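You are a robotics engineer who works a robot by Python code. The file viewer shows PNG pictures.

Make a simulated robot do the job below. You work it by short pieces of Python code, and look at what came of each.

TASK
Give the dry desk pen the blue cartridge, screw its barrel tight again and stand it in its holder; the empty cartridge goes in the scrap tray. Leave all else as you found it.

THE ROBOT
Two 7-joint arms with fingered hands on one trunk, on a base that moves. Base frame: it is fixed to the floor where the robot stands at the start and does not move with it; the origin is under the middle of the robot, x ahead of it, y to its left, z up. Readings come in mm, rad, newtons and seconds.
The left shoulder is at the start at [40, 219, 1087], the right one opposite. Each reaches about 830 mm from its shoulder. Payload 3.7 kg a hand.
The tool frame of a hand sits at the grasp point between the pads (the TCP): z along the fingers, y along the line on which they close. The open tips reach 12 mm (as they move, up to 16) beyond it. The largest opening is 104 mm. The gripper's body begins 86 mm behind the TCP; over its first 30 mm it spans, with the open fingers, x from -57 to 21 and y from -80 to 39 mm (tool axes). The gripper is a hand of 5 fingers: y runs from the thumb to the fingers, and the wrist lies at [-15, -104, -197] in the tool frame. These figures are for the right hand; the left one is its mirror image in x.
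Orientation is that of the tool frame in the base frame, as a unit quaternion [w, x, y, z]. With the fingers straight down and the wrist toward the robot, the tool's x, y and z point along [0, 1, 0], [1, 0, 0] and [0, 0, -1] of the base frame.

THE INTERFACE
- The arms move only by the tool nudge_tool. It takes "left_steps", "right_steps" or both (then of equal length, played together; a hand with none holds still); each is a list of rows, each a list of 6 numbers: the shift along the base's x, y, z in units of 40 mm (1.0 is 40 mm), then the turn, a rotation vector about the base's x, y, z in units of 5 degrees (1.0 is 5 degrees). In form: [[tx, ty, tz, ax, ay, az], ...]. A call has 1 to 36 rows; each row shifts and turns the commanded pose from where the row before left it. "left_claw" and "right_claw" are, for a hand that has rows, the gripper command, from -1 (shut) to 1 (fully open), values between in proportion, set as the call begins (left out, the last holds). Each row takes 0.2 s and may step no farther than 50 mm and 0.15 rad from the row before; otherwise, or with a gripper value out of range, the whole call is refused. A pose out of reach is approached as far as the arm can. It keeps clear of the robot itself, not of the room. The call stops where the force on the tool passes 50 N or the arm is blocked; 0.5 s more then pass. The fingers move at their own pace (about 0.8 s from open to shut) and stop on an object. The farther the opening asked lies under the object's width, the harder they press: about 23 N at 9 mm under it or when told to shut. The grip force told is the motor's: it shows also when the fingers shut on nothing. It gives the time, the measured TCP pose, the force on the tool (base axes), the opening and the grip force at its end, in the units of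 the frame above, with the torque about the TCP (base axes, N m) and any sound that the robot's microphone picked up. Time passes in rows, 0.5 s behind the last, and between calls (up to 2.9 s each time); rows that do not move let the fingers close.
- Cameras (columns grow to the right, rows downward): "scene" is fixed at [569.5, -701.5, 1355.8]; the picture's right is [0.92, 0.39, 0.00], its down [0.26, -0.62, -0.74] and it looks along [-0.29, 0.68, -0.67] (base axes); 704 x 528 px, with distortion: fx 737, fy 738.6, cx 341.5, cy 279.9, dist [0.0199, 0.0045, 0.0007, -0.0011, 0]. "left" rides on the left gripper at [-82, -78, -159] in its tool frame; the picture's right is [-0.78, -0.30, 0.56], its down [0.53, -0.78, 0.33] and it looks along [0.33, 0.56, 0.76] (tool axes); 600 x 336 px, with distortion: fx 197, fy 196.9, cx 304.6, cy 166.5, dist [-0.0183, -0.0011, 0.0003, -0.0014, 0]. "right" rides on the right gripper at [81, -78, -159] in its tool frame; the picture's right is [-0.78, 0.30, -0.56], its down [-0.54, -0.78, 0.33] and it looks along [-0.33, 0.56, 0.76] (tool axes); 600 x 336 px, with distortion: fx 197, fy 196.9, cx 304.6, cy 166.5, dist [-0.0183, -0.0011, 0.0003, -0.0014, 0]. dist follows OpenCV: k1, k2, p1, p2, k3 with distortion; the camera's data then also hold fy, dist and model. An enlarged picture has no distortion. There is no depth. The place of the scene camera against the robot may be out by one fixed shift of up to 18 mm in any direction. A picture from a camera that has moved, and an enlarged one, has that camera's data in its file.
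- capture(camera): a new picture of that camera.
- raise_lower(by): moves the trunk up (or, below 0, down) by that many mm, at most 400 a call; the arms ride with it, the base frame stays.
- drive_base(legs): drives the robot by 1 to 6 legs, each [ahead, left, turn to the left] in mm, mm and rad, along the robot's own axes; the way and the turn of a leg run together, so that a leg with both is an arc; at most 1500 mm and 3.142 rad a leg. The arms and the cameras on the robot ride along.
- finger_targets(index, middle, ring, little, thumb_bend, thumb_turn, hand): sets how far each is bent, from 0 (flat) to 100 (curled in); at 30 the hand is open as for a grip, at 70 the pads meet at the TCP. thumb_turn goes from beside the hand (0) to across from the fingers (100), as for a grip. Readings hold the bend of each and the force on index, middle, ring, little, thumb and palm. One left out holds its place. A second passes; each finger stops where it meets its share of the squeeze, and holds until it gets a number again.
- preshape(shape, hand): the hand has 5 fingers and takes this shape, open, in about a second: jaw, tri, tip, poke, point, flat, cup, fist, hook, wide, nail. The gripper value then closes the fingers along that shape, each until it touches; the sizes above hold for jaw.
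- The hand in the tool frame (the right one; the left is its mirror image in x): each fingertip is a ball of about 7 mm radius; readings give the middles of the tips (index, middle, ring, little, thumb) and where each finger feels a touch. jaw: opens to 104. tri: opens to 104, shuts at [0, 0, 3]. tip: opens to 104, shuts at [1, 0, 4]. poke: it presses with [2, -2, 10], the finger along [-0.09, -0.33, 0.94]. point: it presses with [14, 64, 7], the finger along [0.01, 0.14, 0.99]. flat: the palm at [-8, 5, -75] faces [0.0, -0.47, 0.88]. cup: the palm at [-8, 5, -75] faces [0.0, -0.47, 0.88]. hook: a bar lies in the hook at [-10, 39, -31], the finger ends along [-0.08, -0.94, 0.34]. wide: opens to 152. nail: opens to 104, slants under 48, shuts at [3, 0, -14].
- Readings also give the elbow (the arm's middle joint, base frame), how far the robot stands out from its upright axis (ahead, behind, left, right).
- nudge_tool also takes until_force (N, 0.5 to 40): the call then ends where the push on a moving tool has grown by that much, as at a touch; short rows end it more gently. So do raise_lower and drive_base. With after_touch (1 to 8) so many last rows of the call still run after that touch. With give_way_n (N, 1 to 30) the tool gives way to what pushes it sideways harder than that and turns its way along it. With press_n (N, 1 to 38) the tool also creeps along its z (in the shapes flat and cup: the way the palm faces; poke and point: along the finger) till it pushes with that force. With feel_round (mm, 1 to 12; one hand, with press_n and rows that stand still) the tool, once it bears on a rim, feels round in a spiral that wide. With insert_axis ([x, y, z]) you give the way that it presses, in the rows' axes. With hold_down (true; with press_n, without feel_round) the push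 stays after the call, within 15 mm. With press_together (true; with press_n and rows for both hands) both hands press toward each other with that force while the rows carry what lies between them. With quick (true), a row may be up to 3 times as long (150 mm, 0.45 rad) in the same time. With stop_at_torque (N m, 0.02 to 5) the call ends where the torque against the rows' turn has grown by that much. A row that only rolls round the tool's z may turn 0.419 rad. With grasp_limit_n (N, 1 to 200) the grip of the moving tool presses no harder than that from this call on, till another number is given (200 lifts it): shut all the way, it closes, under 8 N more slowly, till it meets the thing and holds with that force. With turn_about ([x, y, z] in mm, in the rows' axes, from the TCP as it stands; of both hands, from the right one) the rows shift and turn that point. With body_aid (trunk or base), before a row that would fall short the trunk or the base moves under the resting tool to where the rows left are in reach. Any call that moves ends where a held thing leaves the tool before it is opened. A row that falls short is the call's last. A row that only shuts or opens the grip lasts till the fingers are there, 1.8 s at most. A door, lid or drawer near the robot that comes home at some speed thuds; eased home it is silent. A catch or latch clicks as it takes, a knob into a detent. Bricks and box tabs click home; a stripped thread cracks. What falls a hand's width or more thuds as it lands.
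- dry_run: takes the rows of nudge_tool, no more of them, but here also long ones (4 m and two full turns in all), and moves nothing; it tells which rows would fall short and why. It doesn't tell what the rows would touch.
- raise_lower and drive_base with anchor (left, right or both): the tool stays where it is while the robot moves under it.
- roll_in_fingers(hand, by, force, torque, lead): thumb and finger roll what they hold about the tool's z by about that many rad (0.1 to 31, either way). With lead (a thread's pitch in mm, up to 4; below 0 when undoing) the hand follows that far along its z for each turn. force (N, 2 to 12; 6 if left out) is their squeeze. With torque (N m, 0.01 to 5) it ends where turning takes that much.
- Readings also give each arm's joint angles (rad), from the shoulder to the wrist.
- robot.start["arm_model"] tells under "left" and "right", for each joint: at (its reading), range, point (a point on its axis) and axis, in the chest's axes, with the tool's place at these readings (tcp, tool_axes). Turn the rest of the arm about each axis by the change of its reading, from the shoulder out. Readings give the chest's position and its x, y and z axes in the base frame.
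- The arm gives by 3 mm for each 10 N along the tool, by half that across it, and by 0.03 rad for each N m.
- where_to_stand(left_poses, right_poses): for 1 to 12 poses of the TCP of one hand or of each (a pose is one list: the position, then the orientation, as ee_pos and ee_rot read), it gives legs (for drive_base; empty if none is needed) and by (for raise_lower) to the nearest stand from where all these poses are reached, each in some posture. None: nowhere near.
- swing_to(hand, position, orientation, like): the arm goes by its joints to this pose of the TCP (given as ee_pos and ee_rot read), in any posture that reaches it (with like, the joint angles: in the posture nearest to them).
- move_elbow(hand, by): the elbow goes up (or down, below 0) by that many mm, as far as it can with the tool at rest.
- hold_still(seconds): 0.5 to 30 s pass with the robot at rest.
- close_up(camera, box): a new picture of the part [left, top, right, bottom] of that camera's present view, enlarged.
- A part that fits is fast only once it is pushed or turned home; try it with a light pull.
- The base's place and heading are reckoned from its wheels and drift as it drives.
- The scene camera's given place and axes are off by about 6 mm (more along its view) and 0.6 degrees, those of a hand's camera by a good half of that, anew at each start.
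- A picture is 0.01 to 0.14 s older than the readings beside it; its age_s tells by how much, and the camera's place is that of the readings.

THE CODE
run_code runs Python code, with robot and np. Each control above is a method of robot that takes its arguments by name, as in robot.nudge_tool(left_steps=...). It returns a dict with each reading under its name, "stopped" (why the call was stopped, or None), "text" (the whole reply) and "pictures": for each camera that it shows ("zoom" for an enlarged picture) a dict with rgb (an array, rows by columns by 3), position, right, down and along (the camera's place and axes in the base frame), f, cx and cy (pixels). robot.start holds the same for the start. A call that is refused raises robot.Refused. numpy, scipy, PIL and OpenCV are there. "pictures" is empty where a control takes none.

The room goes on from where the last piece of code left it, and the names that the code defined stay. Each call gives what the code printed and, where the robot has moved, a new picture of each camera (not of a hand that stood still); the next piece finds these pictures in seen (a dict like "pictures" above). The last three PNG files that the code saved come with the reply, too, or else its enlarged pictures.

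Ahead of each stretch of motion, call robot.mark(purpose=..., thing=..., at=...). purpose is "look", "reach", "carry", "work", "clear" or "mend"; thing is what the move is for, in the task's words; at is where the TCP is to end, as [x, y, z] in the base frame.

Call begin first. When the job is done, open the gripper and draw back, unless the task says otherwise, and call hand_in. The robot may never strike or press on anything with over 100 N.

Request:
begin()

```text
The code runs in /workdir/runs/start0.
time_s: 0.0
left_ee_pos: [487.5, -58.2, 970.3]
left_ee_rot: [0.0, 0.707, 0.707, 0.0]
left_contact_force: [0.0, 0.5, 1.1]
left_torque: [0.05, 0.02, -0.01]
left_finger_gap: 103.7
left_finger_force: 0.0
left_shape: jaw
left_bend: [30.0, 30.0, 30.0, 30.0, 30.0, 97.0]
left_finger forces: [0.0, 0.0, 0.0, 0.0, 0.0, 0.1]
left_fingertips: [[-5.9, 57.7, 3.2], [11.1, 59.3, 4.2], [27.5, 60.5, 0.2], [42.8, 57.3, -19.4], [0.8, -58.9, 2.6]]
left_joint angles: [1.607, 0.136, -1.347, 1.674, -2.166, 1.733, -1.723]
left_elbow: [357.5, 241.2, 1104.8]
right_ee_pos: [314.6, -417.7, 989.6]
right_ee_rot: [-0.001, 0.707, 0.707, 0.0]
right_contact_force: [-0.4, -0.3, 0.4]
right_torque: [0.01, -0.01, 0.02]
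right_finger_gap: 103.6
right_finger_force: 0.1
right_shape: jaw
right_bend: [30.0, 30.0, 30.0, 30.0, 30.0, 97.0]
right_finger forces: [0.0, 0.1, 0.1, 0.0, 0.1, 0.1]
right_fingertips: [[6.0, 57.8, 3.4], [-11.0, 59.7, 4.1], [-28.3, 59.4, -0.6], [-43.6, 56.6, -19.0], [0.1, -59.8, 1.7]]
right_joint angles: [0.679, 2.302, -0.688, 2.293, 1.902, -0.682, 0.279]
right_elbow: [-72.8, -465.0, 1257.9]
trunk travel left (down, up): [-324.0, 147.0]
robot x, y, heading: [2.3, -0.5, 0.006]
stands out: [564.0, 388.0, 298.0, 539.0]
chest position: [1.7, -2.0, 1085.3]
chest axes: [[1.0, 0.0, -0.0006], [0.0, 1.0, 0.002], [0.0006, -0.002, 1.0]]
at 0 s; pictures: scene, right, left
```

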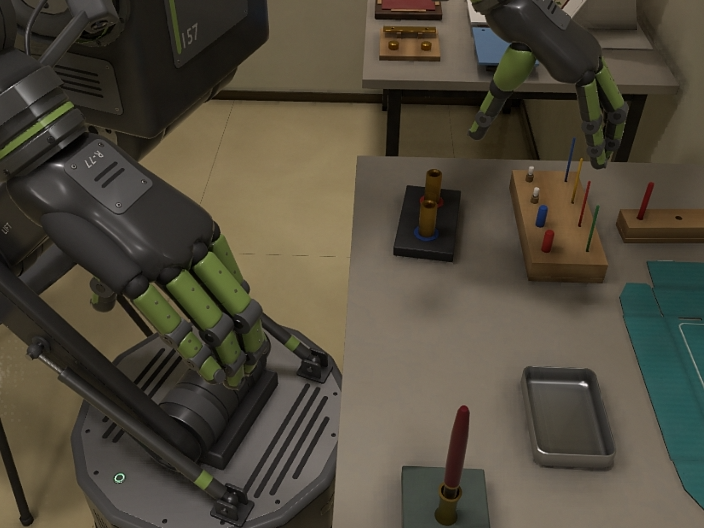

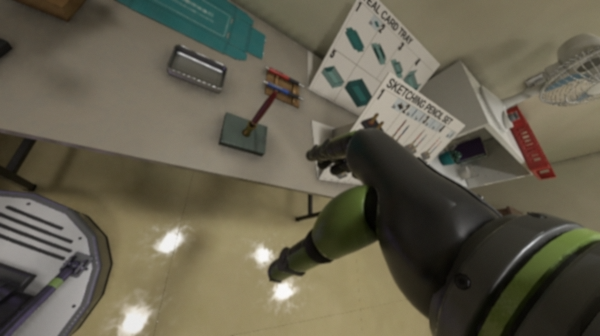

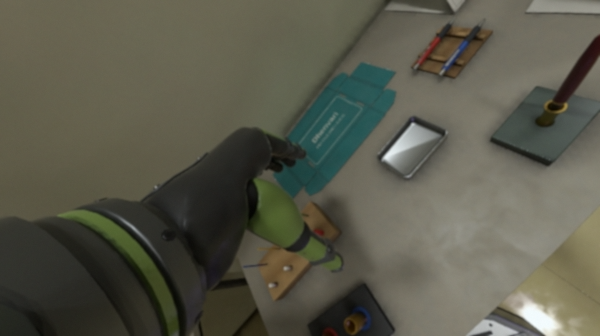

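```python
import numpy as np, cv2, json
from PIL import Image
S=robot.start
print(S.keys())
for k,v in S['pictures'].items():
    print(k,{a:(b if a!='rgb' else b.shape) for a,b in v.items()})
print(S['arm_model'])
Z={}
def zoom(cam,box,name):
    r=robot.close_up(camera=cam,box=box)
    p=r['pictures']['zoom']; Z[name]=p
    Image.fromarray(p['rgb']).save(name+'.png')
    print(name,{a:(b if a!='rgb' else b.shape) for a,b in p.items()})
    return p
zoom('scene',[380,390,540,528],'z_pen')
zoom('scene',[490,125,650,290],'z_rack')
zoom('scene',[375,155,495,275],'z_sock')
```

```text
dict_keys(['stopped', 'text', 'time_s', 'left_ee_pos', 'left_ee_rot', 'left_contact_force', 'left_torque', 'left_finger_gap', 'left_finger_force', 'left_shape', 'left_bend', 'left_finger forces', 'left_fingertips', 'left_joint angles', 'left_elbow', 'right_ee_pos', 'right_ee_rot', 'right_contact_force', 'right_torque', 'right_finger_gap', 'right_finger_force', 'right_shape', 'right_bend', 'right_finger forces', 'right_fingertips', 'right_joint angles', 'right_elbow', 'trunk travel left (down, up)', 'robot x, y, heading', 'stands out', 'chest position', 'chest axes', 'pictures', 'arm_model'])
scene {'position': array([ 569.5, -701.5, 1355.8]), 'right': array([0.9215, 0.3884, 0.    ]), 'down': array([ 0.261 , -0.6193, -0.7405]), 'along': array([-0.2876,  0.6824, -0.672 ]), 'f': 737.0, 'cx': 341.5, 'cy': 279.9, 'fy': 738.6, 'dist': array([ 0.0199,  0.0045,  0.0007, -0.0011,  0.    ]), 'model': 'radial', 'age_s': 0.109, 'rgb': (528, 704, 3)}
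right {'position': array([ 235.5, -337.3, 1148.9]), 'right': array([ 0.296 , -0.7765,  0.5562]), 'down': array([-0.7761, -0.535 , -0.334 ]), 'along': array([ 0.5569, -0.3328, -0.7609]), 'f': 197.0, 'cx': 304.6, 'cy': 166.5, 'fy': 196.9, 'dist': array([-0.0183, -0.0011,  0.0003, -0.0014,  0.    ]), 'model': 'radial', 'age_s': 0.086, 'rgb': (336, 600, 3)}
left {'position': array([ 409.3, -139.7, 1129. ]), 'right': array([-0.2947, -0.7762, -0.5574]), 'down': array([-0.7774,  0.5339, -0.3326]), 'along': array([ 0.5557,  0.3353, -0.7608]), 'f': 197.0, 'cx': 304.6, 'cy': 166.5, 'fy': 196.9, 'dist': array([-0.0183, -0.0011,  0.0003, -0.0014,  0.    ]), 'model': 'radial', 'age_s': 0.104, 'rgb': (336, 600, 3)}
{'left': {'at': [1.60658, 0.13614, -1.34792, 1.67395, -2.16648, 1.73398, -1.72281], 'range': [[-1.15192, 2.96706], [-0.40143, 2.56563], [-2.56563, 2.56563], [0.03491, 2.51327], [-2.86234, 2.86234], [-2.00713, 2.00713], [-3.00197, 3.00197]], 'point': [[39.3, 152.8, 0.3], [39.3, 221.3, 0.2], [133.6, 234.2, 3.6], [355.9, 245.1, 16.1], [377.9, 154.4, 38.1], [382.2, -39.6, 82.5], [415.3, -39.7, 38.6]], 'axis': [[0.0, -1.0, 0.002], [-0.0364, 0.002, 0.9993], [-0.9901, -0.1358, -0.0358], [0.0655, -0.2209, -0.9731], [-0.0217, 0.9746, -0.2227], [0.789, 0.1535, 0.5949], [-0.6023, 0.0023, 0.7983]], 'slides': [False, False, False, False, False, False, False], 'tcp': [486.8, -55.2, -114.7], 'tool_axes': [[-0.0002, 1.0, -0.0031], [1.0, 0.0003, 0.0006], [0.0006, -0.0031, -1.0]]}, 'right': {'at': [0.67876, 2.30226, -0.68818, 2.29266, 1.90258, -0.68155, 0.2789], 'range': [[-1.15192, 2.96706], [-0.40143, 2.56563], [-2.56563, 2.56563], [0.03491, 2.51327], [-2.86234, 2.86234], [-2.00713, 2.00713], [-3.00197, 3.00197]], 'point': [[39.3, -148.5, 0.9], [39.3, -217.0, 1.0], [-0.6, -287.7, 50.6], [-75.8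, -461.2, 168.7], [18.9, -461.8, 154.2], [208.3, -427.4, 103.3], [241.4, -427.5, 59.4]], 'axis': [[0.0, -1.0, 0.002], [-0.778, -0.0012, -0.6283], [-0.4197, -0.7432, 0.5211], [0.133, 0.5176, 0.8452], [0.9512, 0.1728, -0.2555], [0.2199, -0.9609, 0.1685], [0.6024, -0.0022, -0.7982]], 'slides': [False, False, False, False, False, False, False], 'tcp': [312.8, -412.9, -93.9], 'tool_axes': [[-0.0001, 1.0, -0.0028], [1.0, 0.0001, 0.0007], [0.0007, -0.0028, -1.0]]}}
z_pen {'position': array([ 569.5, -701.5, 1355.8]), 'right': array([0.9215, 0.3884, 0.    ]), 'down': array([ 0.261 , -0.6193, -0.7405]), 'along': array([-0.2876,  0.6824, -0.672 ]), 'f': 2819.3, 'cx': -101.0, 'cy': -419.5, 'age_s': 0.109, 'rgb': (525, 704, 3)}
z_rack {'position': array([ 569.5, -701.5, 1355.8]), 'right': array([0.9215, 0.3884, 0.    ]), 'down': array([ 0.261 , -0.6193, -0.7405]), 'along': array([-0.2876,  0.6824, -0.672 ]), 'f': 2351.4, 'cx': -375.9, 'cy': 492.7, 'age_s': 0.109, 'rgb': (525, 704, 3)}
z_sock {'position': array([ 569.5, -701.5, 1355.8]), 'right': array([0.9215, 0.3884, 0.    ]), 'down': array([ 0.261 , -0.6193, -0.7405]), 'along': array([-0.2876,  0.6824, -0.672 ]), 'f': 3232.0, 'cx': -58.0, 'cy': 546.3, 'age_s': 0.109, 'rgb': (525, 704, 3)}
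at 0 s; pictures: z_pen.png, z_rack.png, z_sock.png
```

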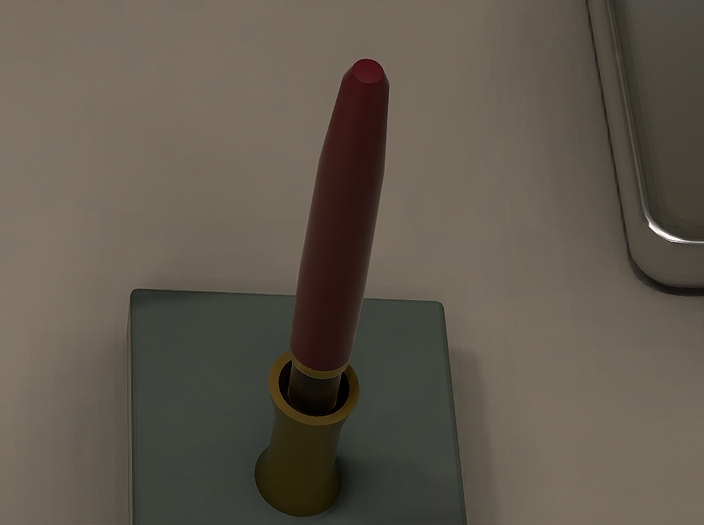

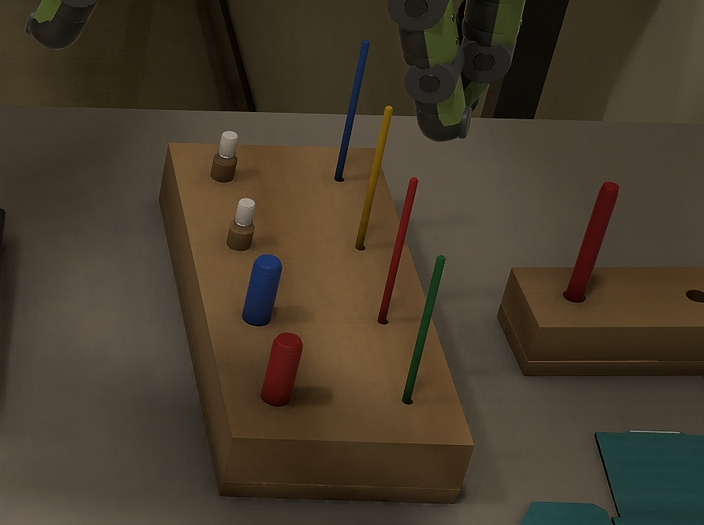

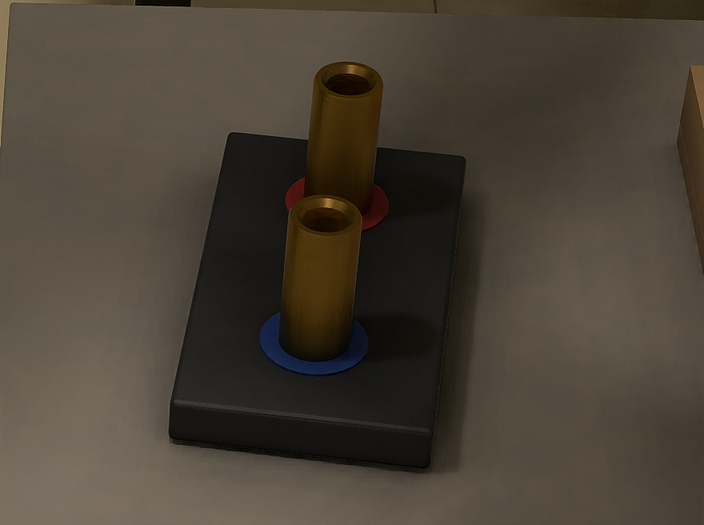

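```python
zoom('scene',[600,165,704,265],'z_blk')
zoom('right',[150,20,330,170],'z_r1')
zoom('left',[380,0,600,190],'z_l1')
```

```text
z_blk {'position': array([ 569.5, -701.5, 1355.8]), 'right': array([0.9215, 0.3884, 0.    ]), 'down': array([ 0.261 , -0.6193, -0.7405]), 'along': array([-0.2876,  0.6824, -0.672 ]), 'f': 3883.4, 'cx': -1268.0, 'cy': 603.1, 'age_s': 0.109, 'rgb': (525, 704, 3)}
z_r1 {'position': array([ 235.5, -337.3, 1148.9]), 'right': array([ 0.296 , -0.7765,  0.5562]), 'down': array([-0.7761, -0.535 , -0.334 ]), 'along': array([ 0.5569, -0.3328, -0.7609]), 'f': 426.2, 'cx': 442.6, 'cy': 324.3, 'age_s': 0.086, 'rgb': (332, 600, 3)}
z_l1 {'position': array([ 409.3, -139.7, 1129. ]), 'right': array([-0.2947, -0.7762, -0.5574]), 'down': array([-0.7774,  0.5339, -0.3326]), 'along': array([ 0.5557,  0.3353, -0.7608]), 'f': 316.0, 'cx': 62.2, 'cy': 292.1, 'age_s': 0.104, 'rgb': (332, 600, 3)}
at 0 s; pictures: z_blk.png, z_r1.png, z_l1.png
```

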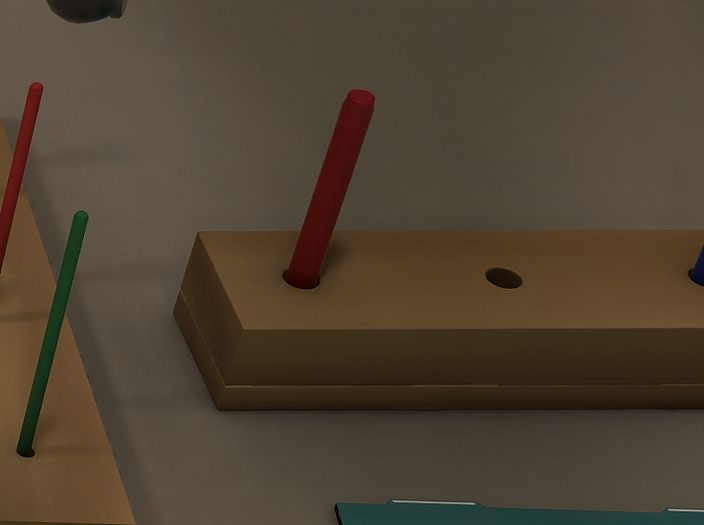

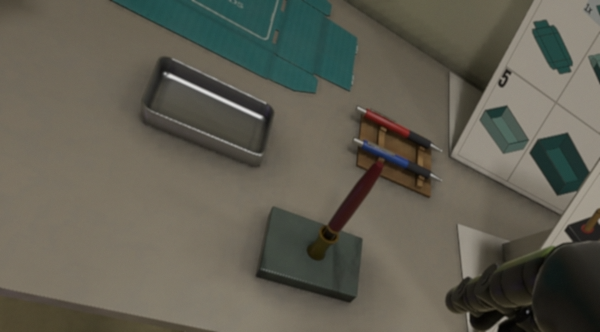

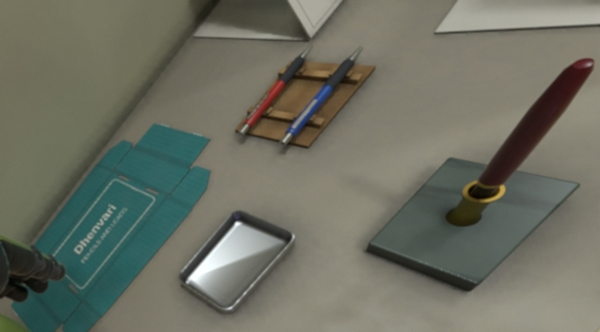

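```python
zoom('right',[290,0,480,190],'z_r2')
zoom('left',[220,170,420,336],'z_l2')
zoom('right',[0,0,180,130],'z_r3')
```

```text
z_r2 {'position': array([ 235.5, -337.3, 1148.9]), 'right': array([ 0.296 , -0.7765,  0.5562]), 'down': array([-0.7761, -0.535 , -0.334 ]), 'along': array([ 0.5569, -0.3328, -0.7609]), 'f': 332.4, 'cx': 158.4, 'cy': 291.5, 'age_s': 0.086, 'rgb': (332, 600, 3)}
z_l2 {'position': array([ 409.3, -139.7, 1129. ]), 'right': array([-0.2947, -0.7762, -0.5574]), 'down': array([-0.7774,  0.5339, -0.3326]), 'along': array([ 0.5557,  0.3353, -0.7608]), 'f': 384.4, 'cx': 268.0, 'cy': -6.9, 'age_s': 0.104, 'rgb': (332, 600, 3)}
z_r3 {'position': array([ 235.5, -337.3, 1148.9]), 'right': array([ 0.296 , -0.7765,  0.5562]), 'down': array([-0.7761, -0.535 , -0.334 ]), 'along': array([ 0.5569, -0.3328, -0.7609]), 'f': 454.5, 'cx': 773.1, 'cy': 416.7, 'age_s': 0.086, 'rgb': (332, 600, 3)}
at 0 s; pictures: z_r2.png, z_l2.png, z_r3.png
```

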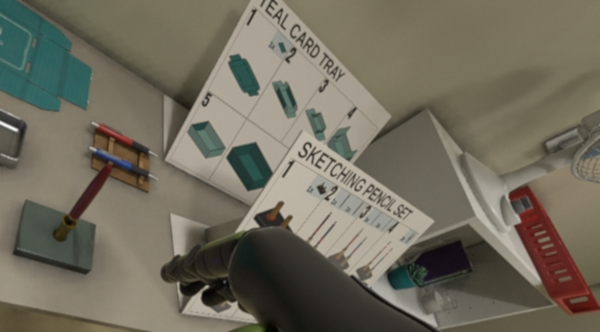

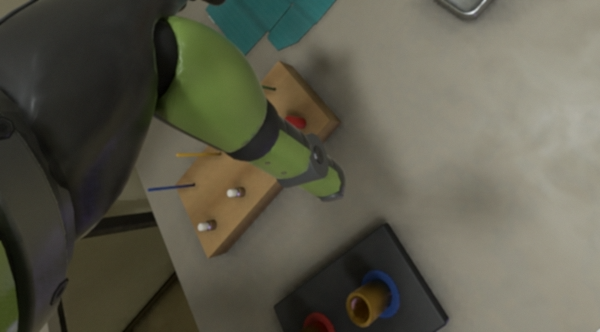

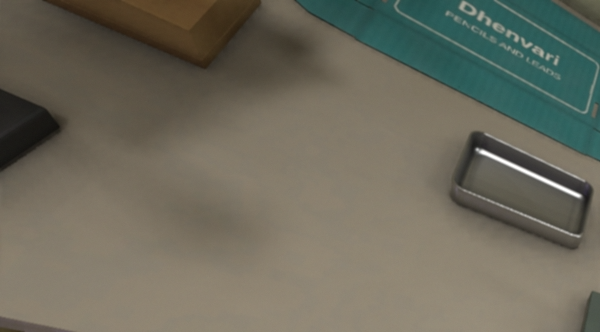

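```python
from scipy.spatial.transform import Rotation as Rot
def ray(p,u,v):
    fy=p.get('fy',p['f'])
    if 'dist' in p and p['dist'] is not None:
        K=np.array([[p['f'],0,p['cx']],[0,fy,p['cy']],[0,0,1.]])
        x,y=cv2.undistortPoints(np.array([[[u,v]]],float),K,np.array(p['dist'],float))[0,0]
    else:
        x=(u-p['cx'])/p['f']; y=(v-p['cy'])/fy
    d=x*np.array(p['right'])+y*np.array(p['down'])+np.array(p['along'])
    return np.array(p['position'],float),d/np.linalg.norm(d)
def proj(p,X):
    d=np.array(X,float)-p['position']
    c=np.array([d@p['right'],d@p['down'],d@p['along']])
    fy=p.get('fy',p['f'])
    K=np.array([[p['f'],0,p['cx']],[0,fy,p['cy']],[0,0,1.]])
    dist=np.array(p['dist'],float) if 'dist' in p else np.zeros(5)
    return cv2.projectPoints(c[None],np.zeros(3),np.zeros(3),K,dist)[0][0,0]
def tri(*obs):
    A=np.zeros((3,3));b=np.zeros(3);rs=[]
    for p,u,v in obs:
        o,d=ray(p,u,v);M=np.eye(3)-np.outer(d,d);A+=M;b+=M@o;rs.append((o,M))
    X=np.linalg.solve(A,b)
    return X.round(1),[round(float(np.linalg.norm(M@(X-o))),1) for o,M in rs]
def onz(p,u,v,z):
    o,d=ray(p,u,v);return (o+d*(z-o[2])/d[2]).round(1)
zoom('right',[205,80,295,165],'z_r4')
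zoom('left',[480,25,600,175],'z_l4')
zoom('scene',[430,455,475,528],'z_s4')
```

```text
z_r4 {'position': array([ 235.5, -337.3, 1148.9]), 'right': array([ 0.296 , -0.7765,  0.5562]), 'down': array([-0.7761, -0.535 , -0.334 ]), 'along': array([ 0.5569, -0.3328, -0.7609]), 'f': 763.3, 'cx': 512.5, 'cy': 337.7, 'age_s': 0.086, 'rgb': (332, 600, 3)}
z_l4 {'position': array([ 409.3, -139.7, 1129. ]), 'right': array([-0.2947, -0.7762, -0.5574]), 'down': array([-0.7774,  0.5339, -0.3326]), 'along': array([ 0.5557,  0.3353, -0.7608]), 'f': 402.6, 'cx': -85.1, 'cy': 313.6, 'age_s': 0.104, 'rgb': (332, 600, 3)}
z_s4 {'position': array([ 569.5, -701.5, 1355.8]), 'right': array([0.9215, 0.3884, 0.    ]), 'down': array([ 0.261 , -0.6193, -0.7405]), 'along': array([-0.2876,  0.6824, -0.672 ]), 'f': 5337.4, 'cx': -451.0, 'cy': -1262.8, 'age_s': 0.109, 'rgb': (525, 704, 3)}
at 0 s; pictures: z_r4.png, z_l4.png, z_s4.png
```

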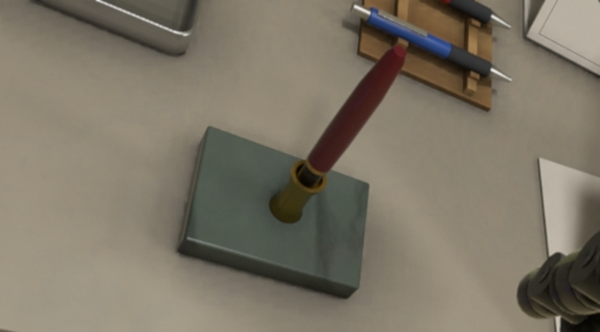

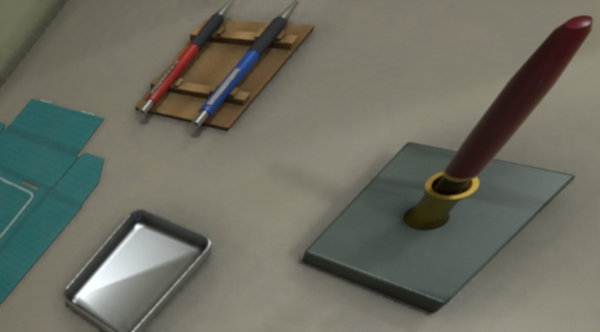

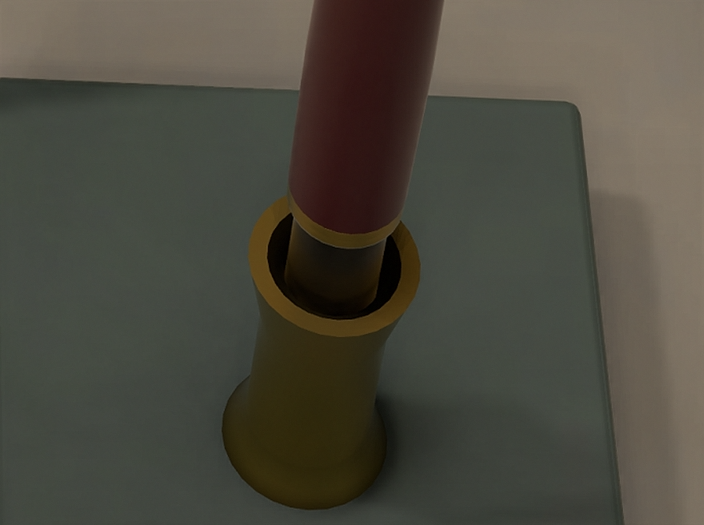

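```python
print('pen top',tri((Z['z_pen'],368,71),(Z['z_r4'],399,50),(Z['z_l4'],580,22)))
print('pen top RL',tri((Z['z_r4'],399,50),(Z['z_l4'],580,22)))
print('rim',tri((Z['z_s4'],334.5,263),(Z['z_r4'],309,177),(Z['z_l4'],452,185)))
print('rim RL',tri((Z['z_r4'],309,177),(Z['z_l4'],452,185)))
print('foot',tri((Z['z_s4'],304,436),(Z['z_r4'],287,207),(Z['z_l4'],426,217)))
print('slab corner +y,+x',tri((Z['z_pen'],443,302),(Z['z_r4'],209,127),(Z['z_l4'],305,249)))
print('slab corner +y,-x',tri((Z['z_pen'],131,290),(Z['z_r4'],184,238),(Z['z_l4'],444,300)))
print('slab corner -y,+x',tri((Z['z_r4'],369,184),(Z['z_l4'],409,142)))
print('slab corner -y,-x',tri((Z['z_r4'],358,288),(Z['z_l4'],575,175)))
zoom('scene',[510,355,625,480],'z_tray')
zoom('right',[155,35,235,100],'z_r5')
zoom('left',[365,105,460,190],'z_l5')
```

```text
pen top (array([ 512.9, -343.9,  904.4]), [7.0, 2.3, 6.2])
pen top RL (array([ 505.3, -342.8,  909.1]), [0.5, 0.5])
rim (array([ 512.9, -344.9,  791.5]), [7.7, 3.8, 6.5])
rim RL (array([ 504.8, -343.7,  799.1]), [1.7, 1.7])
foot (array([ 513.3, -345.2,  753.6]), [7.3, 3.8, 6.5])
slab corner +y,+x (array([ 531.9, -285.3,  752.5]), [7.9, 5.5, 6.9])
slab corner +y,-x (array([ 460.5, -311.3,  753.7]), [6.8, 6.1, 6.1])
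slab corner -y,+x (array([ 556. , -376.5,  761.8]), [1.5, 1.5])
slab corner -y,-x (array([ 488. , -403. ,  759.7]), [2.3, 2.3])
z_tray {'position': array([ 569.5, -701.5, 1355.8]), 'right': array([0.9215, 0.3884, 0.    ]), 'down': array([ 0.261 , -0.6193, -0.7405]), 'along': array([-0.2876,  0.6824, -0.672 ]), 'f': 3108.3, 'cx': -599.2, 'cy': -315.1, 'age_s': 0.109, 'rgb': (525, 704, 3)}
z_r5 {'position': array([ 235.5, -337.3, 1148.9]), 'right': array([ 0.296 , -0.7765,  0.5562]), 'down': array([-0.7761, -0.535 , -0.334 ]), 'along': array([ 0.5569, -0.3328, -0.7609]), 'f': 970.3, 'cx': 846.5, 'cy': 660.6, 'age_s': 0.086, 'rgb': (332, 600, 3)}
z_l5 {'position': array([ 409.3, -139.7, 1129. ]), 'right': array([-0.2947, -0.7762, -0.5574]), 'down': array([-0.7774,  0.5339, -0.3326]), 'along': array([ 0.5557,  0.3353, -0.7608]), 'f': 756.2, 'cx': -120.1, 'cy': 240.5, 'age_s': 0.104, 'rgb': (332, 600, 3)}
at 0 s; pictures: z_tray.png, z_r5.png, z_l5.png
```

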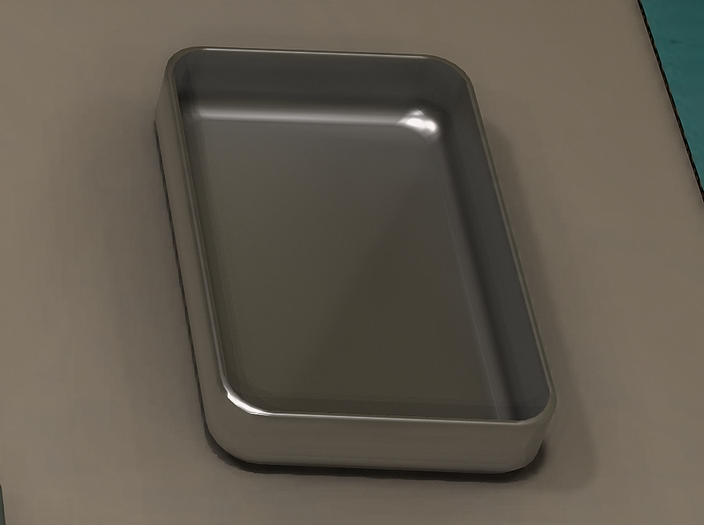

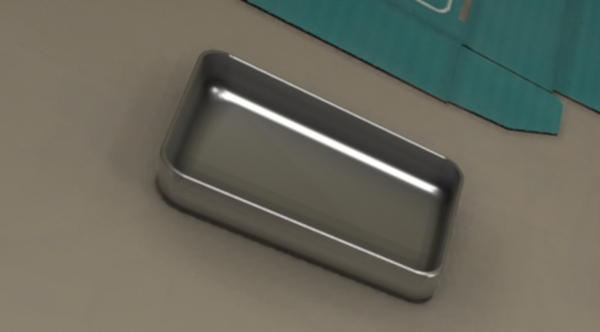

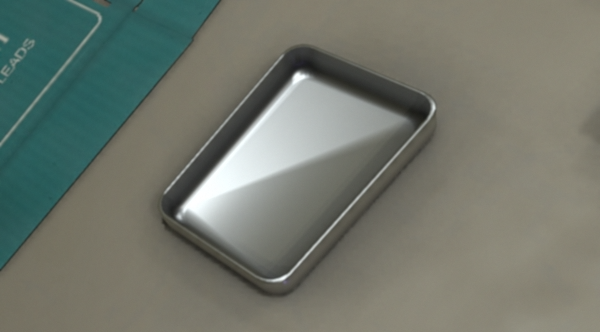

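```python
def Rq(q): return Rot.from_quat([q[1],q[2],q[3],q[0]])
def qR(R):
    q=R.as_quat(); return [q[3],q[0],q[1],q[2]]
def tips(r,h):
    R=Rq(r[h+'_ee_rot']); return np.array(r[h+'_ee_pos'])+R.apply(np.array(r[h+'_fingertips']))
def overlay(p,pts,name,rad=None):
    im=p['rgb'].copy()
    for X in pts:
        u,v=proj(p,X); 
        rr=3 if rad is None else rad*p['f']/((np.array(X)-p['position'])@p['along'])
        cv2.circle(im,(int(round(u*16)),int(round(v*16))),int(rr*16),(0,255,255),1,cv2.LINE_AA,4)
    Image.fromarray(im).save(name+'.png')
p=zoom('scene',[455,70,635,190],'z_lt'); overlay(p,tips(S,'left'),'z_lt',7)
p=zoom('scene',[160,300,290,410],'z_rt'); overlay(p,tips(S,'right'),'z_rt',7)
print(tips(S,'left'),tips(S,'right'))
print([proj(Z['z_lt'],X) for X in tips(S,'left')])
print([proj(Z['z_rt'],X) for X in tips(S,'right')])
p=zoom('right',[240,120,400,300],'z_rh'); overlay(p,tips(S,'right'),'z_rh',7)
```

```text
z_lt {'position': array([ 569.5, -701.5, 1355.8]), 'right': array([0.9215, 0.3884, 0.    ]), 'down': array([ 0.261 , -0.6193, -0.7405]), 'along': array([-0.2876,  0.6824, -0.672 ]), 'f': 2891.1, 'cx': -445.2, 'cy': 848.4, 'age_s': 0.109, 'rgb': (525, 704, 3)}
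z_rt {'position': array([ 569.5, -701.5, 1355.8]), 'right': array([0.9215, 0.3884, 0.    ]), 'down': array([ 0.261 , -0.6193, -0.7405]), 'along': array([-0.2876,  0.6824, -0.672 ]), 'f': 3527.9, 'cx': 908.2, 'cy': -95.8, 'age_s': 0.109, 'rgb': (525, 704, 3)}
[[545.2 -64.1 967.1]
 [546.8 -47.1 966.1]
 [548.  -30.7 970.1]
 [544.8 -15.4 989.7]
 [428.6 -57.4 967.7]] [[ 372.39513914 -411.69513914  986.12673955]
 [ 374.29413013 -428.69413013  985.4000083 ]
 [ 374.00076093 -446.00076093  990.07595366]
 [ 371.22677386 -461.32677386 1008.45823653]
 [ 254.79765539 -417.59765539  987.9847275 ]]
[array([480.62433384, 382.75396825]), array([497.98949936, 352.55813659]), array([517.23620341, 306.95586908]), array([531.65053073, 206.09931247]), array([ 24.3671091 , 269.76633451])]
[array([423.62440815, 204.62240883]), array([377.27335999, 294.78548316]), array([308.91600028, 360.14484422]), array([213.80751149, 344.61737589]), array([-2.84975037e+02, -1.41975963e-01])]
z_rh {'position': array([ 235.5, -337.3, 1148.9]), 'right': array([ 0.296 , -0.7765,  0.5562]), 'down': array([-0.7761, -0.535 , -0.334 ]), 'along': array([ 0.5569, -0.3328, -0.7609]), 'f': 358.5, 'cx': 270.9, 'cy': 85.2, 'age_s': 0.086, 'rgb': (332, 600, 3)}
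at 0 s; pictures: z_lt.png, z_rt.png, z_rh.png
```

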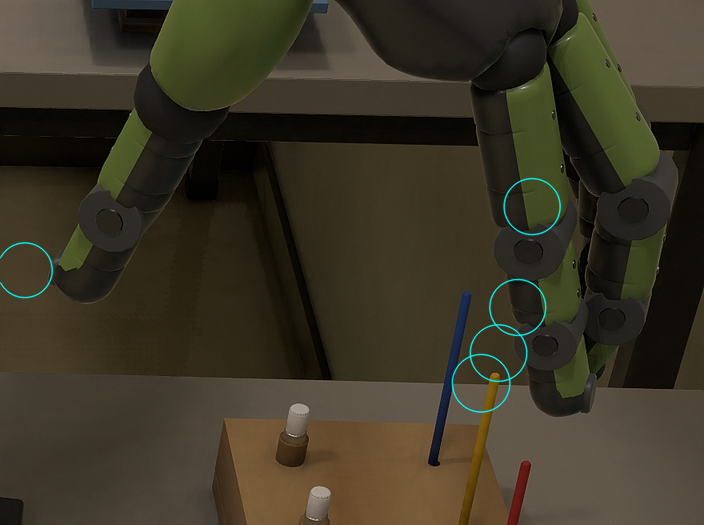

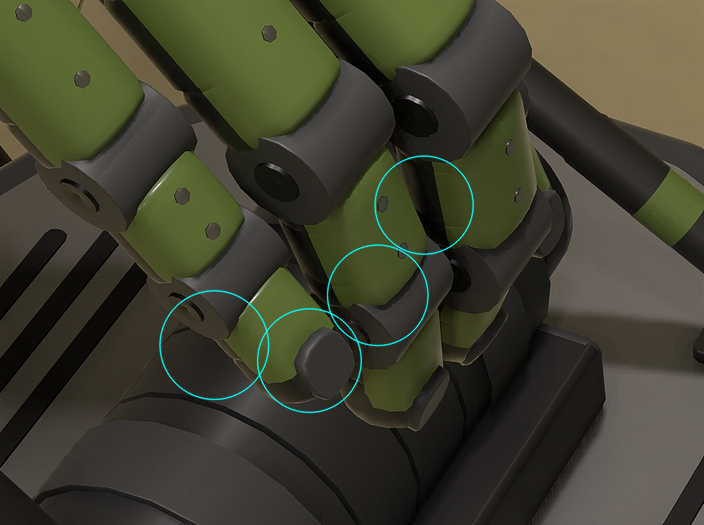

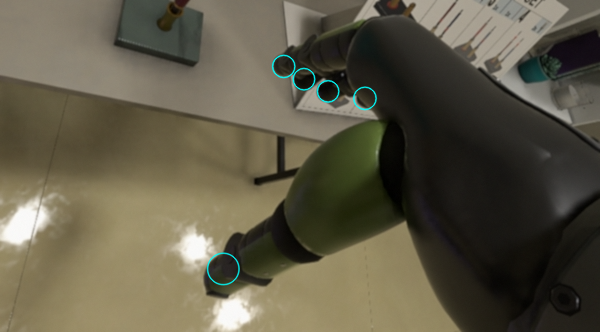

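```python
from scipy.optimize import least_squares
def corr(p,c,local=False):
    q=dict(p); B=np.array([p['right'],p['down'],p['along']]).T
    B2=B@Rot.from_rotvec(c[3:6]).as_matrix()
    q['position']=np.array(p['position'])+B@c[:3]
    q['right'],q['down'],q['along']=B2.T
    return q
CAM={}
def camof(p):
    if np.linalg.norm(np.array(p['position'])-[569.5,-701.5,1355.8])<2: return 'scene'
    return p.get('cam')
for k in Z:
    Z[k]['cam']='scene' if camof(Z[k])=='scene' else ('right' if np.array(Z[k]['position'])[1]<-300 else 'left')
OBS={ 'top':[('z_pen',368,71),('z_r4',399,50),('z_l4',580,22)],
 'rim':[('z_s4',334.5,263),('z_r4',309,177),('z_l4',452,185)],
 'foot':[('z_s4',304,436),('z_r4',287,207),('z_l4',426,217)],
 'c1':[('z_pen',443,302),('z_r4',209,127),('z_l4',305,249)],
 'c2':[('z_pen',131,290),('z_r4',184,238),('z_l4',444,300)],
 'c3':[('z_r4',369,184),('z_l4',409,142)],
 'c4':[('z_r4',358,288),('z_l4',575,175)],
 'wh1':[('z_rack',229,135),('z_l2',201,227)],
 'wh2':[('z_rack',246,203),('z_l2',230,192)],
 'bl':[('z_rack',365,42),('z_l2',149,190)],
 'ye':[('z_rack',388,109),('z_l2',177,155)],
 'so':[('z_sock',326,215),('z_l2',359,310)],
 't1':[('z_tray',183,54),('z_r5',166,167),('z_l5',278,282)],
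 't2':[('z_tray',458,66),('z_r5',209,53),('z_l5',163,206)],
 't3':[('z_tray',543,414),('z_r5',459,168),('z_l5',297,46)],
 't4':[('z_tray',236,405),('z_r5',436,272),('z_l5',434,103)],
}
tl=tips(S,'left');tr=tips(S,'right')
KNOWN=[('z_lt',84,275,tl[4],1.5),('z_lt',558,388,tl[0],1.5),('z_rt',300,358,tr[3],2),('z_rt',392,385,tr[2],2)]
def BA(OBS,KNOWN,extra=None):
    names=list(OBS)
    X0=[tri(*[(Z[k],u,v) for k,u,v in OBS[n]])[0] for n in names]
    def un(x): return {'scene':x[0:6],'left':x[6:12],'right':x[12:18]},x[18:].reshape(-1,3)
    def res(x):
        C,X=un(x);r=[]
        r+=list(C['scene'][:3]/12)+list(C['scene'][3:]/0.007)
        for h in('left','right'): r+=list(C[h][:3]/2.5)+list(C[h][3:]/0.005)
        cache={}
        def g(k):
            if k not in cache: cache[k]=corr(Z[k],C[Z[k]['cam']])
            return cache[k]
        def e(k,u,v,P):
            p=g(k);d=P-p['position'];dep=d@p['along']
            if 'dist' in p: uv=proj(p,P)
            else: uv=np.array([p['cx']+p['f']*(d@p['right'])/dep,p['cy']+p['f']*(d@p['down'])/dep])
            return (uv-[u,v])*dep/p['f']
        for n,P in zip(names,X):
            for k,u,v in OBS[n]: r+=list(e(k,u,v,P)/(0.5 if Z[k]['cam']=='scene' else 0.8))
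        for k,u,v,P,s in KNOWN: r+=list(e(k,u,v,P)/s)
        if extra: r+=list(extra(dict(zip(names,X))))
        return np.array(r)
    s=least_squares(res,np.r_[np.zeros(18),np.ravel(X0)],loss='soft_l1',x_scale='jac')
    C,X=un(s.x); return C,dict(zip(names,X)),s
CAM,PT,s=BA(OBS,KNOWN,lambda P:[(P[a][2]-P['c1'][2])/0.5 for a in('c2','c3','c4')]+[(P[a][2]-P['t1'][2])/0.5 for a in('t2','t3','t4')])
np.set_printoptions(precision=3,suppress=True,linewidth=160)
print(CAM,s.cost)
for n in PT: print(n,PT[n].round(1))
def C_(k): return corr(Z[k],CAM[Z[k]['cam']])
sc=corr(S['pictures']['scene'],CAM['scene'])
for z in (740,745,750):
    print(z,'edge',onz(sc,357,157,z),onz(sc,335,527,z),'far-left',onz(sc,703,166,z))
```

```text
{'scene': array([-10.167,   0.793,  10.844,   0.005,  -0.005,  -0.003]), 'left': array([-4.436,  1.758, -5.418,  0.   , -0.001,  0.003]), 'right': array([ 1.136, -0.478,  3.66 , -0.003,  0.003,  0.002])} 23.14781994232867
top [ 504.8 -345.8  909.1]
rim [ 504.9 -346.3  798.3]
foot [ 505.2 -346.4  761. ]
c1 [ 523.5 -287.1  760.1]
c2 [ 453.1 -312.9  760. ]
c3 [ 556.7 -379.6  760. ]
c4 [ 486.9 -405.4  760.1]
wh1 [460.  178.8 792.4]
wh2 [477.5 131.7 792.6]
bl [504.5 196.1 838.6]
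ye [521.9 151.2 837.4]
so [362.1  33.  801.3]
t1 [ 531.3 -151.3  762.4]
t2 [ 595.7 -127.3  762.2]
t3 [ 630.6 -224.2  762.5]
t4 [ 567.4 -248.2  762.4]
740 edge [202.3 187.1 740. ] [ 415.1 -383.8  740. ] far-left [683.3 364.2 740. ]
745 edge [205.3 179.8 745. ] [ 416.3 -386.3  745. ] far-left [682.3 355.5 745. ]
750 edge [208.2 172.6 750. ] [ 417.4 -388.9  750. ] far-left [681.2 346.7 750. ]
at 0 s; pictures: none, as the robot has not moved
```

```python
b=C_('z_blk')
for zt in (742,745,748):
    B=onz(b,219,409,zt)
    # vertical edge: top corner (244,330)
    o,d=ray(b,244,330); t=((B[:2]-o[:2])@d[:2])/(d[:2]@d[:2]); T=o+t*d
    print(zt,'bottom',B,'top',T.round(1))
    zb=T[2]
    h=[onz(b,u,v,zb) for u,v in((301,278),(504,278),(707,277))]
    o,d=ray(b,361,97); t=((h[0][:2]-o[:2])@d[:2])/(d[:2]@d[:2])
    print('holes',h,'red top',(o+t*d).round(1), 'dia',30*((o+t*d-b['position'])@b['along'])/b['f'])
# table height from vertical edges
print('slab bottom',tri((C_('z_r4'),179,252),(C_('z_l4'),433,313)))
print('black blk',tri((C_('z_sock'),429,466),(C_('z_l2'),388,224),(C_('z_r3'),60,126)))
print('rack',tri((C_('z_rack'),220,496),(C_('z_l2'),340,121),(C_('z_r3'),207,68)))
r1=C_('z_r1')
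print('card base',[onz(r1,u,v,745) for u,v in((458,224),(461,330),(449,71),(450,155))])
r2=C_('z_r2')
print('card base',[onz(r2,u,v,745) for u,v in((171,214),(180,313))])
print('pencil rest',[onz(r1,u,v,748) for u,v in((357,165),(431,196))])
AM=S['arm_model']
def fk(h,q,chest=None):
    m=AM[h];P=np.array(m['point'],float);A=np.array(m['axis'],float);A/=np.linalg.norm(A,axis=1)[:,None]
    R=np.eye(3);t=np.zeros(3);pts=[]
    for i in range(7):
        pts.append(R@P[i]+t)
        Ri=Rot.from_rotvec(A[i]*(q[i]-m['at'][i])).as_matrix()
        t=R@(P[i]-Ri@P[i])+t;R=R@Ri
    return R@np.array(m['tcp'])+t,R@np.array(m['tool_axes']).T,np.array(pts)
for h in('left','right'):
    print(fk(h,S[h+'_joint angles'])[0]+S['chest position'],S[h+'_ee_pos'])
```

```text
742 bottom [600.4 130.5 742. ] top [600.2 130.5 766.6]
holes [array([610.5, 157.5, 766.6]), array([656.5, 177.1, 766.6]), array([702.5, 197.1, 766.6])] red top [610.3 157.5 820.3] dia 7.122187477400476
745 bottom [600.2 126.4 745. ] top [600.  126.4 769.5]
holes [array([610.2, 153.3, 769.5]), array([656. , 172.8, 769.5]), array([701.8, 192.7, 769.5])] red top [610.1 153.3 822.9] dia 7.0872239604766225
748 bottom [600.  122.3 748. ] top [599.8 122.3 772.4]
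holes [array([610. , 149. , 772.4]), array([655.5, 168.4, 772.4]), array([701.1, 188.3, 772.4])] red top [609.8 149.  825.6] dia 7.05148307836434
slab bottom (array([ 453.2, -313. ,  742.8]), [0.4, 0.4])
black blk (array([406.2,   6.6, 743.4]), [0.7, 0.9, 0.7])
rack (array([503.4,  10.9, 741.8]), [1.5, 0.8, 0.8])
card base [array([ 693.2, -484.7,  745. ]), array([ 540.9, -544.1,  745. ]), array([ 979.8, -362.4,  745. ]), array([ 803.5, -429.4,  745. ])]
card base [array([ 692.7, -486.3,  745. ]), array([ 520.8, -566.6,  745. ])]
pencil rest [array([ 658.3, -329.5,  748. ]), array([ 700.1, -431. ,  748. ])]
[488.426 -57.607 971.072] [487.5, -58.2, 970.3]
[ 314.461 -414.811  991.368] [314.6, -417.7, 989.6]
at 0 s; pictures: none, as the robot has not moved
```

```python
print('leg on floor',onz(sc,26,522,0),'base rim',[onz(sc,u,v,z) for u,v,z in((72,440,300),(130,527,300),(335,430,300))])
def RT(yaw):  # tool z down, tool y along heading yaw (deg)
    a=np.radians(yaw);y=np.array([np.cos(a),np.sin(a),0]);z=np.array([0,0,-1.]);return Rot.from_matrix(np.array([np.cross(y,z),y,z]).T)
def RS(head,pitch,roll=0): # right hand from the side, index up
    a,p=np.radians([head,pitch]);z=np.array([np.cos(a)*np.cos(p),np.sin(a)*np.cos(p),-np.sin(p)]);y=np.array([np.sin(a),-np.cos(a),0])
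    return Rot.from_matrix(np.array([np.cross(y,z),y,z]).T)*Rot.from_rotvec([0,0,np.radians(roll)])
def ik(h,pos,R,chest,heading,q0,w=0.02):
    Rc=Rot.from_rotvec([0,0,heading]);p=Rc.inv().apply(np.array(pos)-chest);Rt=Rc.inv()*R
    rg=np.array(AM[h]['range'])
    def f(q):
        t,M,_=fk(h,q);return np.r_[(t-p)/10,(Rot.from_matrix(M)*Rt.inv()).as_rotvec()*20,w*(q-q0)]
    s=least_squares(f,np.clip(q0,rg[:,0]+.06,rg[:,1]-.06),bounds=(rg[:,0]+.05,rg[:,1]-.05))
    t,M,pts=fk(h,s.x)
    return s.x,np.linalg.norm(s.fun[:6]),Rc.apply(pts)+chest
ql=np.array(S['left_joint angles']);qr=np.array(S['right_joint angles'])
ch=np.array([44,-122,1085.])
for name,pos,yaws in(('pen',[505,-346,872],(-60,-45,-30,-15)),('blue',[702,196,815],(-30,-15,0,15)),('tray',[581,-188,790],(-45,-30))):
    for y in yaws:
        q,e,pts=ik('left',pos,RT(y),ch,0,ql);print(name,y,q.round(2),round(e,2),'elbow',pts[3].round(),'wrist',pts[5].round())
for hd in(30,45,60,75):
    for pt in (25,35):
        q,e,pts=ik('right',[505,-346,807],RS(hd,pt),ch,0,qr);print('S',hd,pt,q.round(2),round(e,2),'elbow',pts[3].round(),'wrist',pts[5].round())
print(robot.where_to_stand(left_poses=[[505,-346,872]+qR(RT(-45)),[505,-346,960]+qR(RT(-45)),[702,196,812]+qR(RT(0))],right_poses=[[505,-346,807]+qR(RS(50,30))])['text'])
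zoom('scene',[0,300,360,528],'z_base')
```

```text
leg on floor [-330.1 -230.4    0. ] base rim [array([-165.9, -183.2,  300. ]), array([  20.6, -279.4,  300. ]), array([239.3,  11.1, 300. ])]
pen -60 [ 1.39 -0.15 -1.39  1.26 -2.03  1.1  -2.78] 0.0 elbow [ 390.   33. 1033.] wrist [ 466. -248. 1069.]
pen -45 [ 1.43 -0.17 -1.46  1.31 -2.16  1.17 -2.4 ] 0.0 elbow [ 390.   26. 1045.] wrist [ 442. -262. 1069.]
pen -30 [ 1.46 -0.22 -1.5   1.3  -2.26  1.29 -2.09] 0.0 elbow [ 387.   10. 1052.] wrist [ 422. -281. 1069.]
pen -15 [ 1.47 -0.3  -1.52  1.25 -2.31  1.44 -1.84] 0.0 elbow [ 380.  -13. 1057.] wrist [ 408. -304. 1069.]
blue -30 [ 1.74  0.78 -2.16  1.28 -1.57  0.47 -2.95] 4.45 elbow [ 320.  310. 1114.] wrist [ 576.  219. 1004.]
blue -15 [ 1.59  0.77 -1.88  1.14 -1.57  0.66 -2.95] 0.84 elbow [ 324.  307. 1084.] wrist [ 598.  229. 1011.]
blue 0 [ 1.3   0.76 -1.33  1.17 -2.05  0.95 -2.66] 0.0 elbow [ 319.  304. 1025.] wrist [ 598.  211. 1012.]
blue 15 [ 1.34  0.73 -1.4   1.2  -2.21  1.06 -2.28] 0.0 elbow [ 327.  296. 1031.] wrist [ 597.  183. 1012.]
tray -45 [ 1.29  0.25 -1.49  1.42 -2.12  0.95 -2.67] 0.0 elbow [ 384.  158. 1000.] wrist [ 518. -103.  987.]
tray -30 [ 1.32  0.22 -1.55  1.47 -2.29  1.06 -2.27] 0.0 elbow [ 388.  148. 1008.] wrist [ 498. -123.  987.]
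S 30 25 [ 0.34  1.03 -1.05  2.26  2.67  1.27 -0.27] 0.0 elbow [ 152. -602.  921.] wrist [ 293. -348.  877.]
S 30 35 [-0.08  0.56 -0.37  2.3   2.81  1.21 -1.07] 0.44 elbow [  79. -503.  814.] wrist [ 303. -336.  904.]
S 45 25 [ 0.4   1.21 -1.11  2.22  2.65  0.88 -0.18] 0.0 elbow [ 141. -630.  973.] wrist [ 300. -403.  877.]
S 45 35 [ 1.69  1.08 -2.52  2.27  2.81  1.1   0.14] 0.35 elbow [ 245. -612. 1090.] wrist [ 309. -395.  904.]
S 60 25 [ 0.47  1.32 -1.14  2.1   2.53  0.47 -0.04] 0.0 elbow [ 135. -641. 1003.] wrist [ 322. -454.  877.]
S 60 35 [ 1.29  1.33 -1.96  2.17  2.81  0.6  -0.22] 0.0 elbow [ 173. -642. 1053.] wrist [ 330. -441.  908.]
S 75 25 [ 0.19  1.26 -0.71  1.94  2.02 -0.02  0.35] 0.0 elbow [ 120. -637.  981.] wrist [ 356. -498.  877.]
S 75 35 [ 0.01  1.12 -0.36  2.02  1.05 -0.39  1.15] 0.0 elbow [ 104. -622.  943.] wrist [ 360. -483.  908.]
legs: [[75.0, -75.0, 0.0], [0.0, 0.0, -0.262]]
by: 0.0
z_base {'position': array([ 569.5, -701.5, 1355.8]), 'right': array([0.921, 0.388, 0.   ]), 'down': array([ 0.261, -0.619, -0.741]), 'along': array([-0.288,  0.682, -0.672]), 'f': 1449.4, 'cx': 667.4, 'cy': 0.1, 'age_s': 0.109, 'rgb': (525, 704, 3)}
at 0 s; pictures: scene, z_base.png
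```

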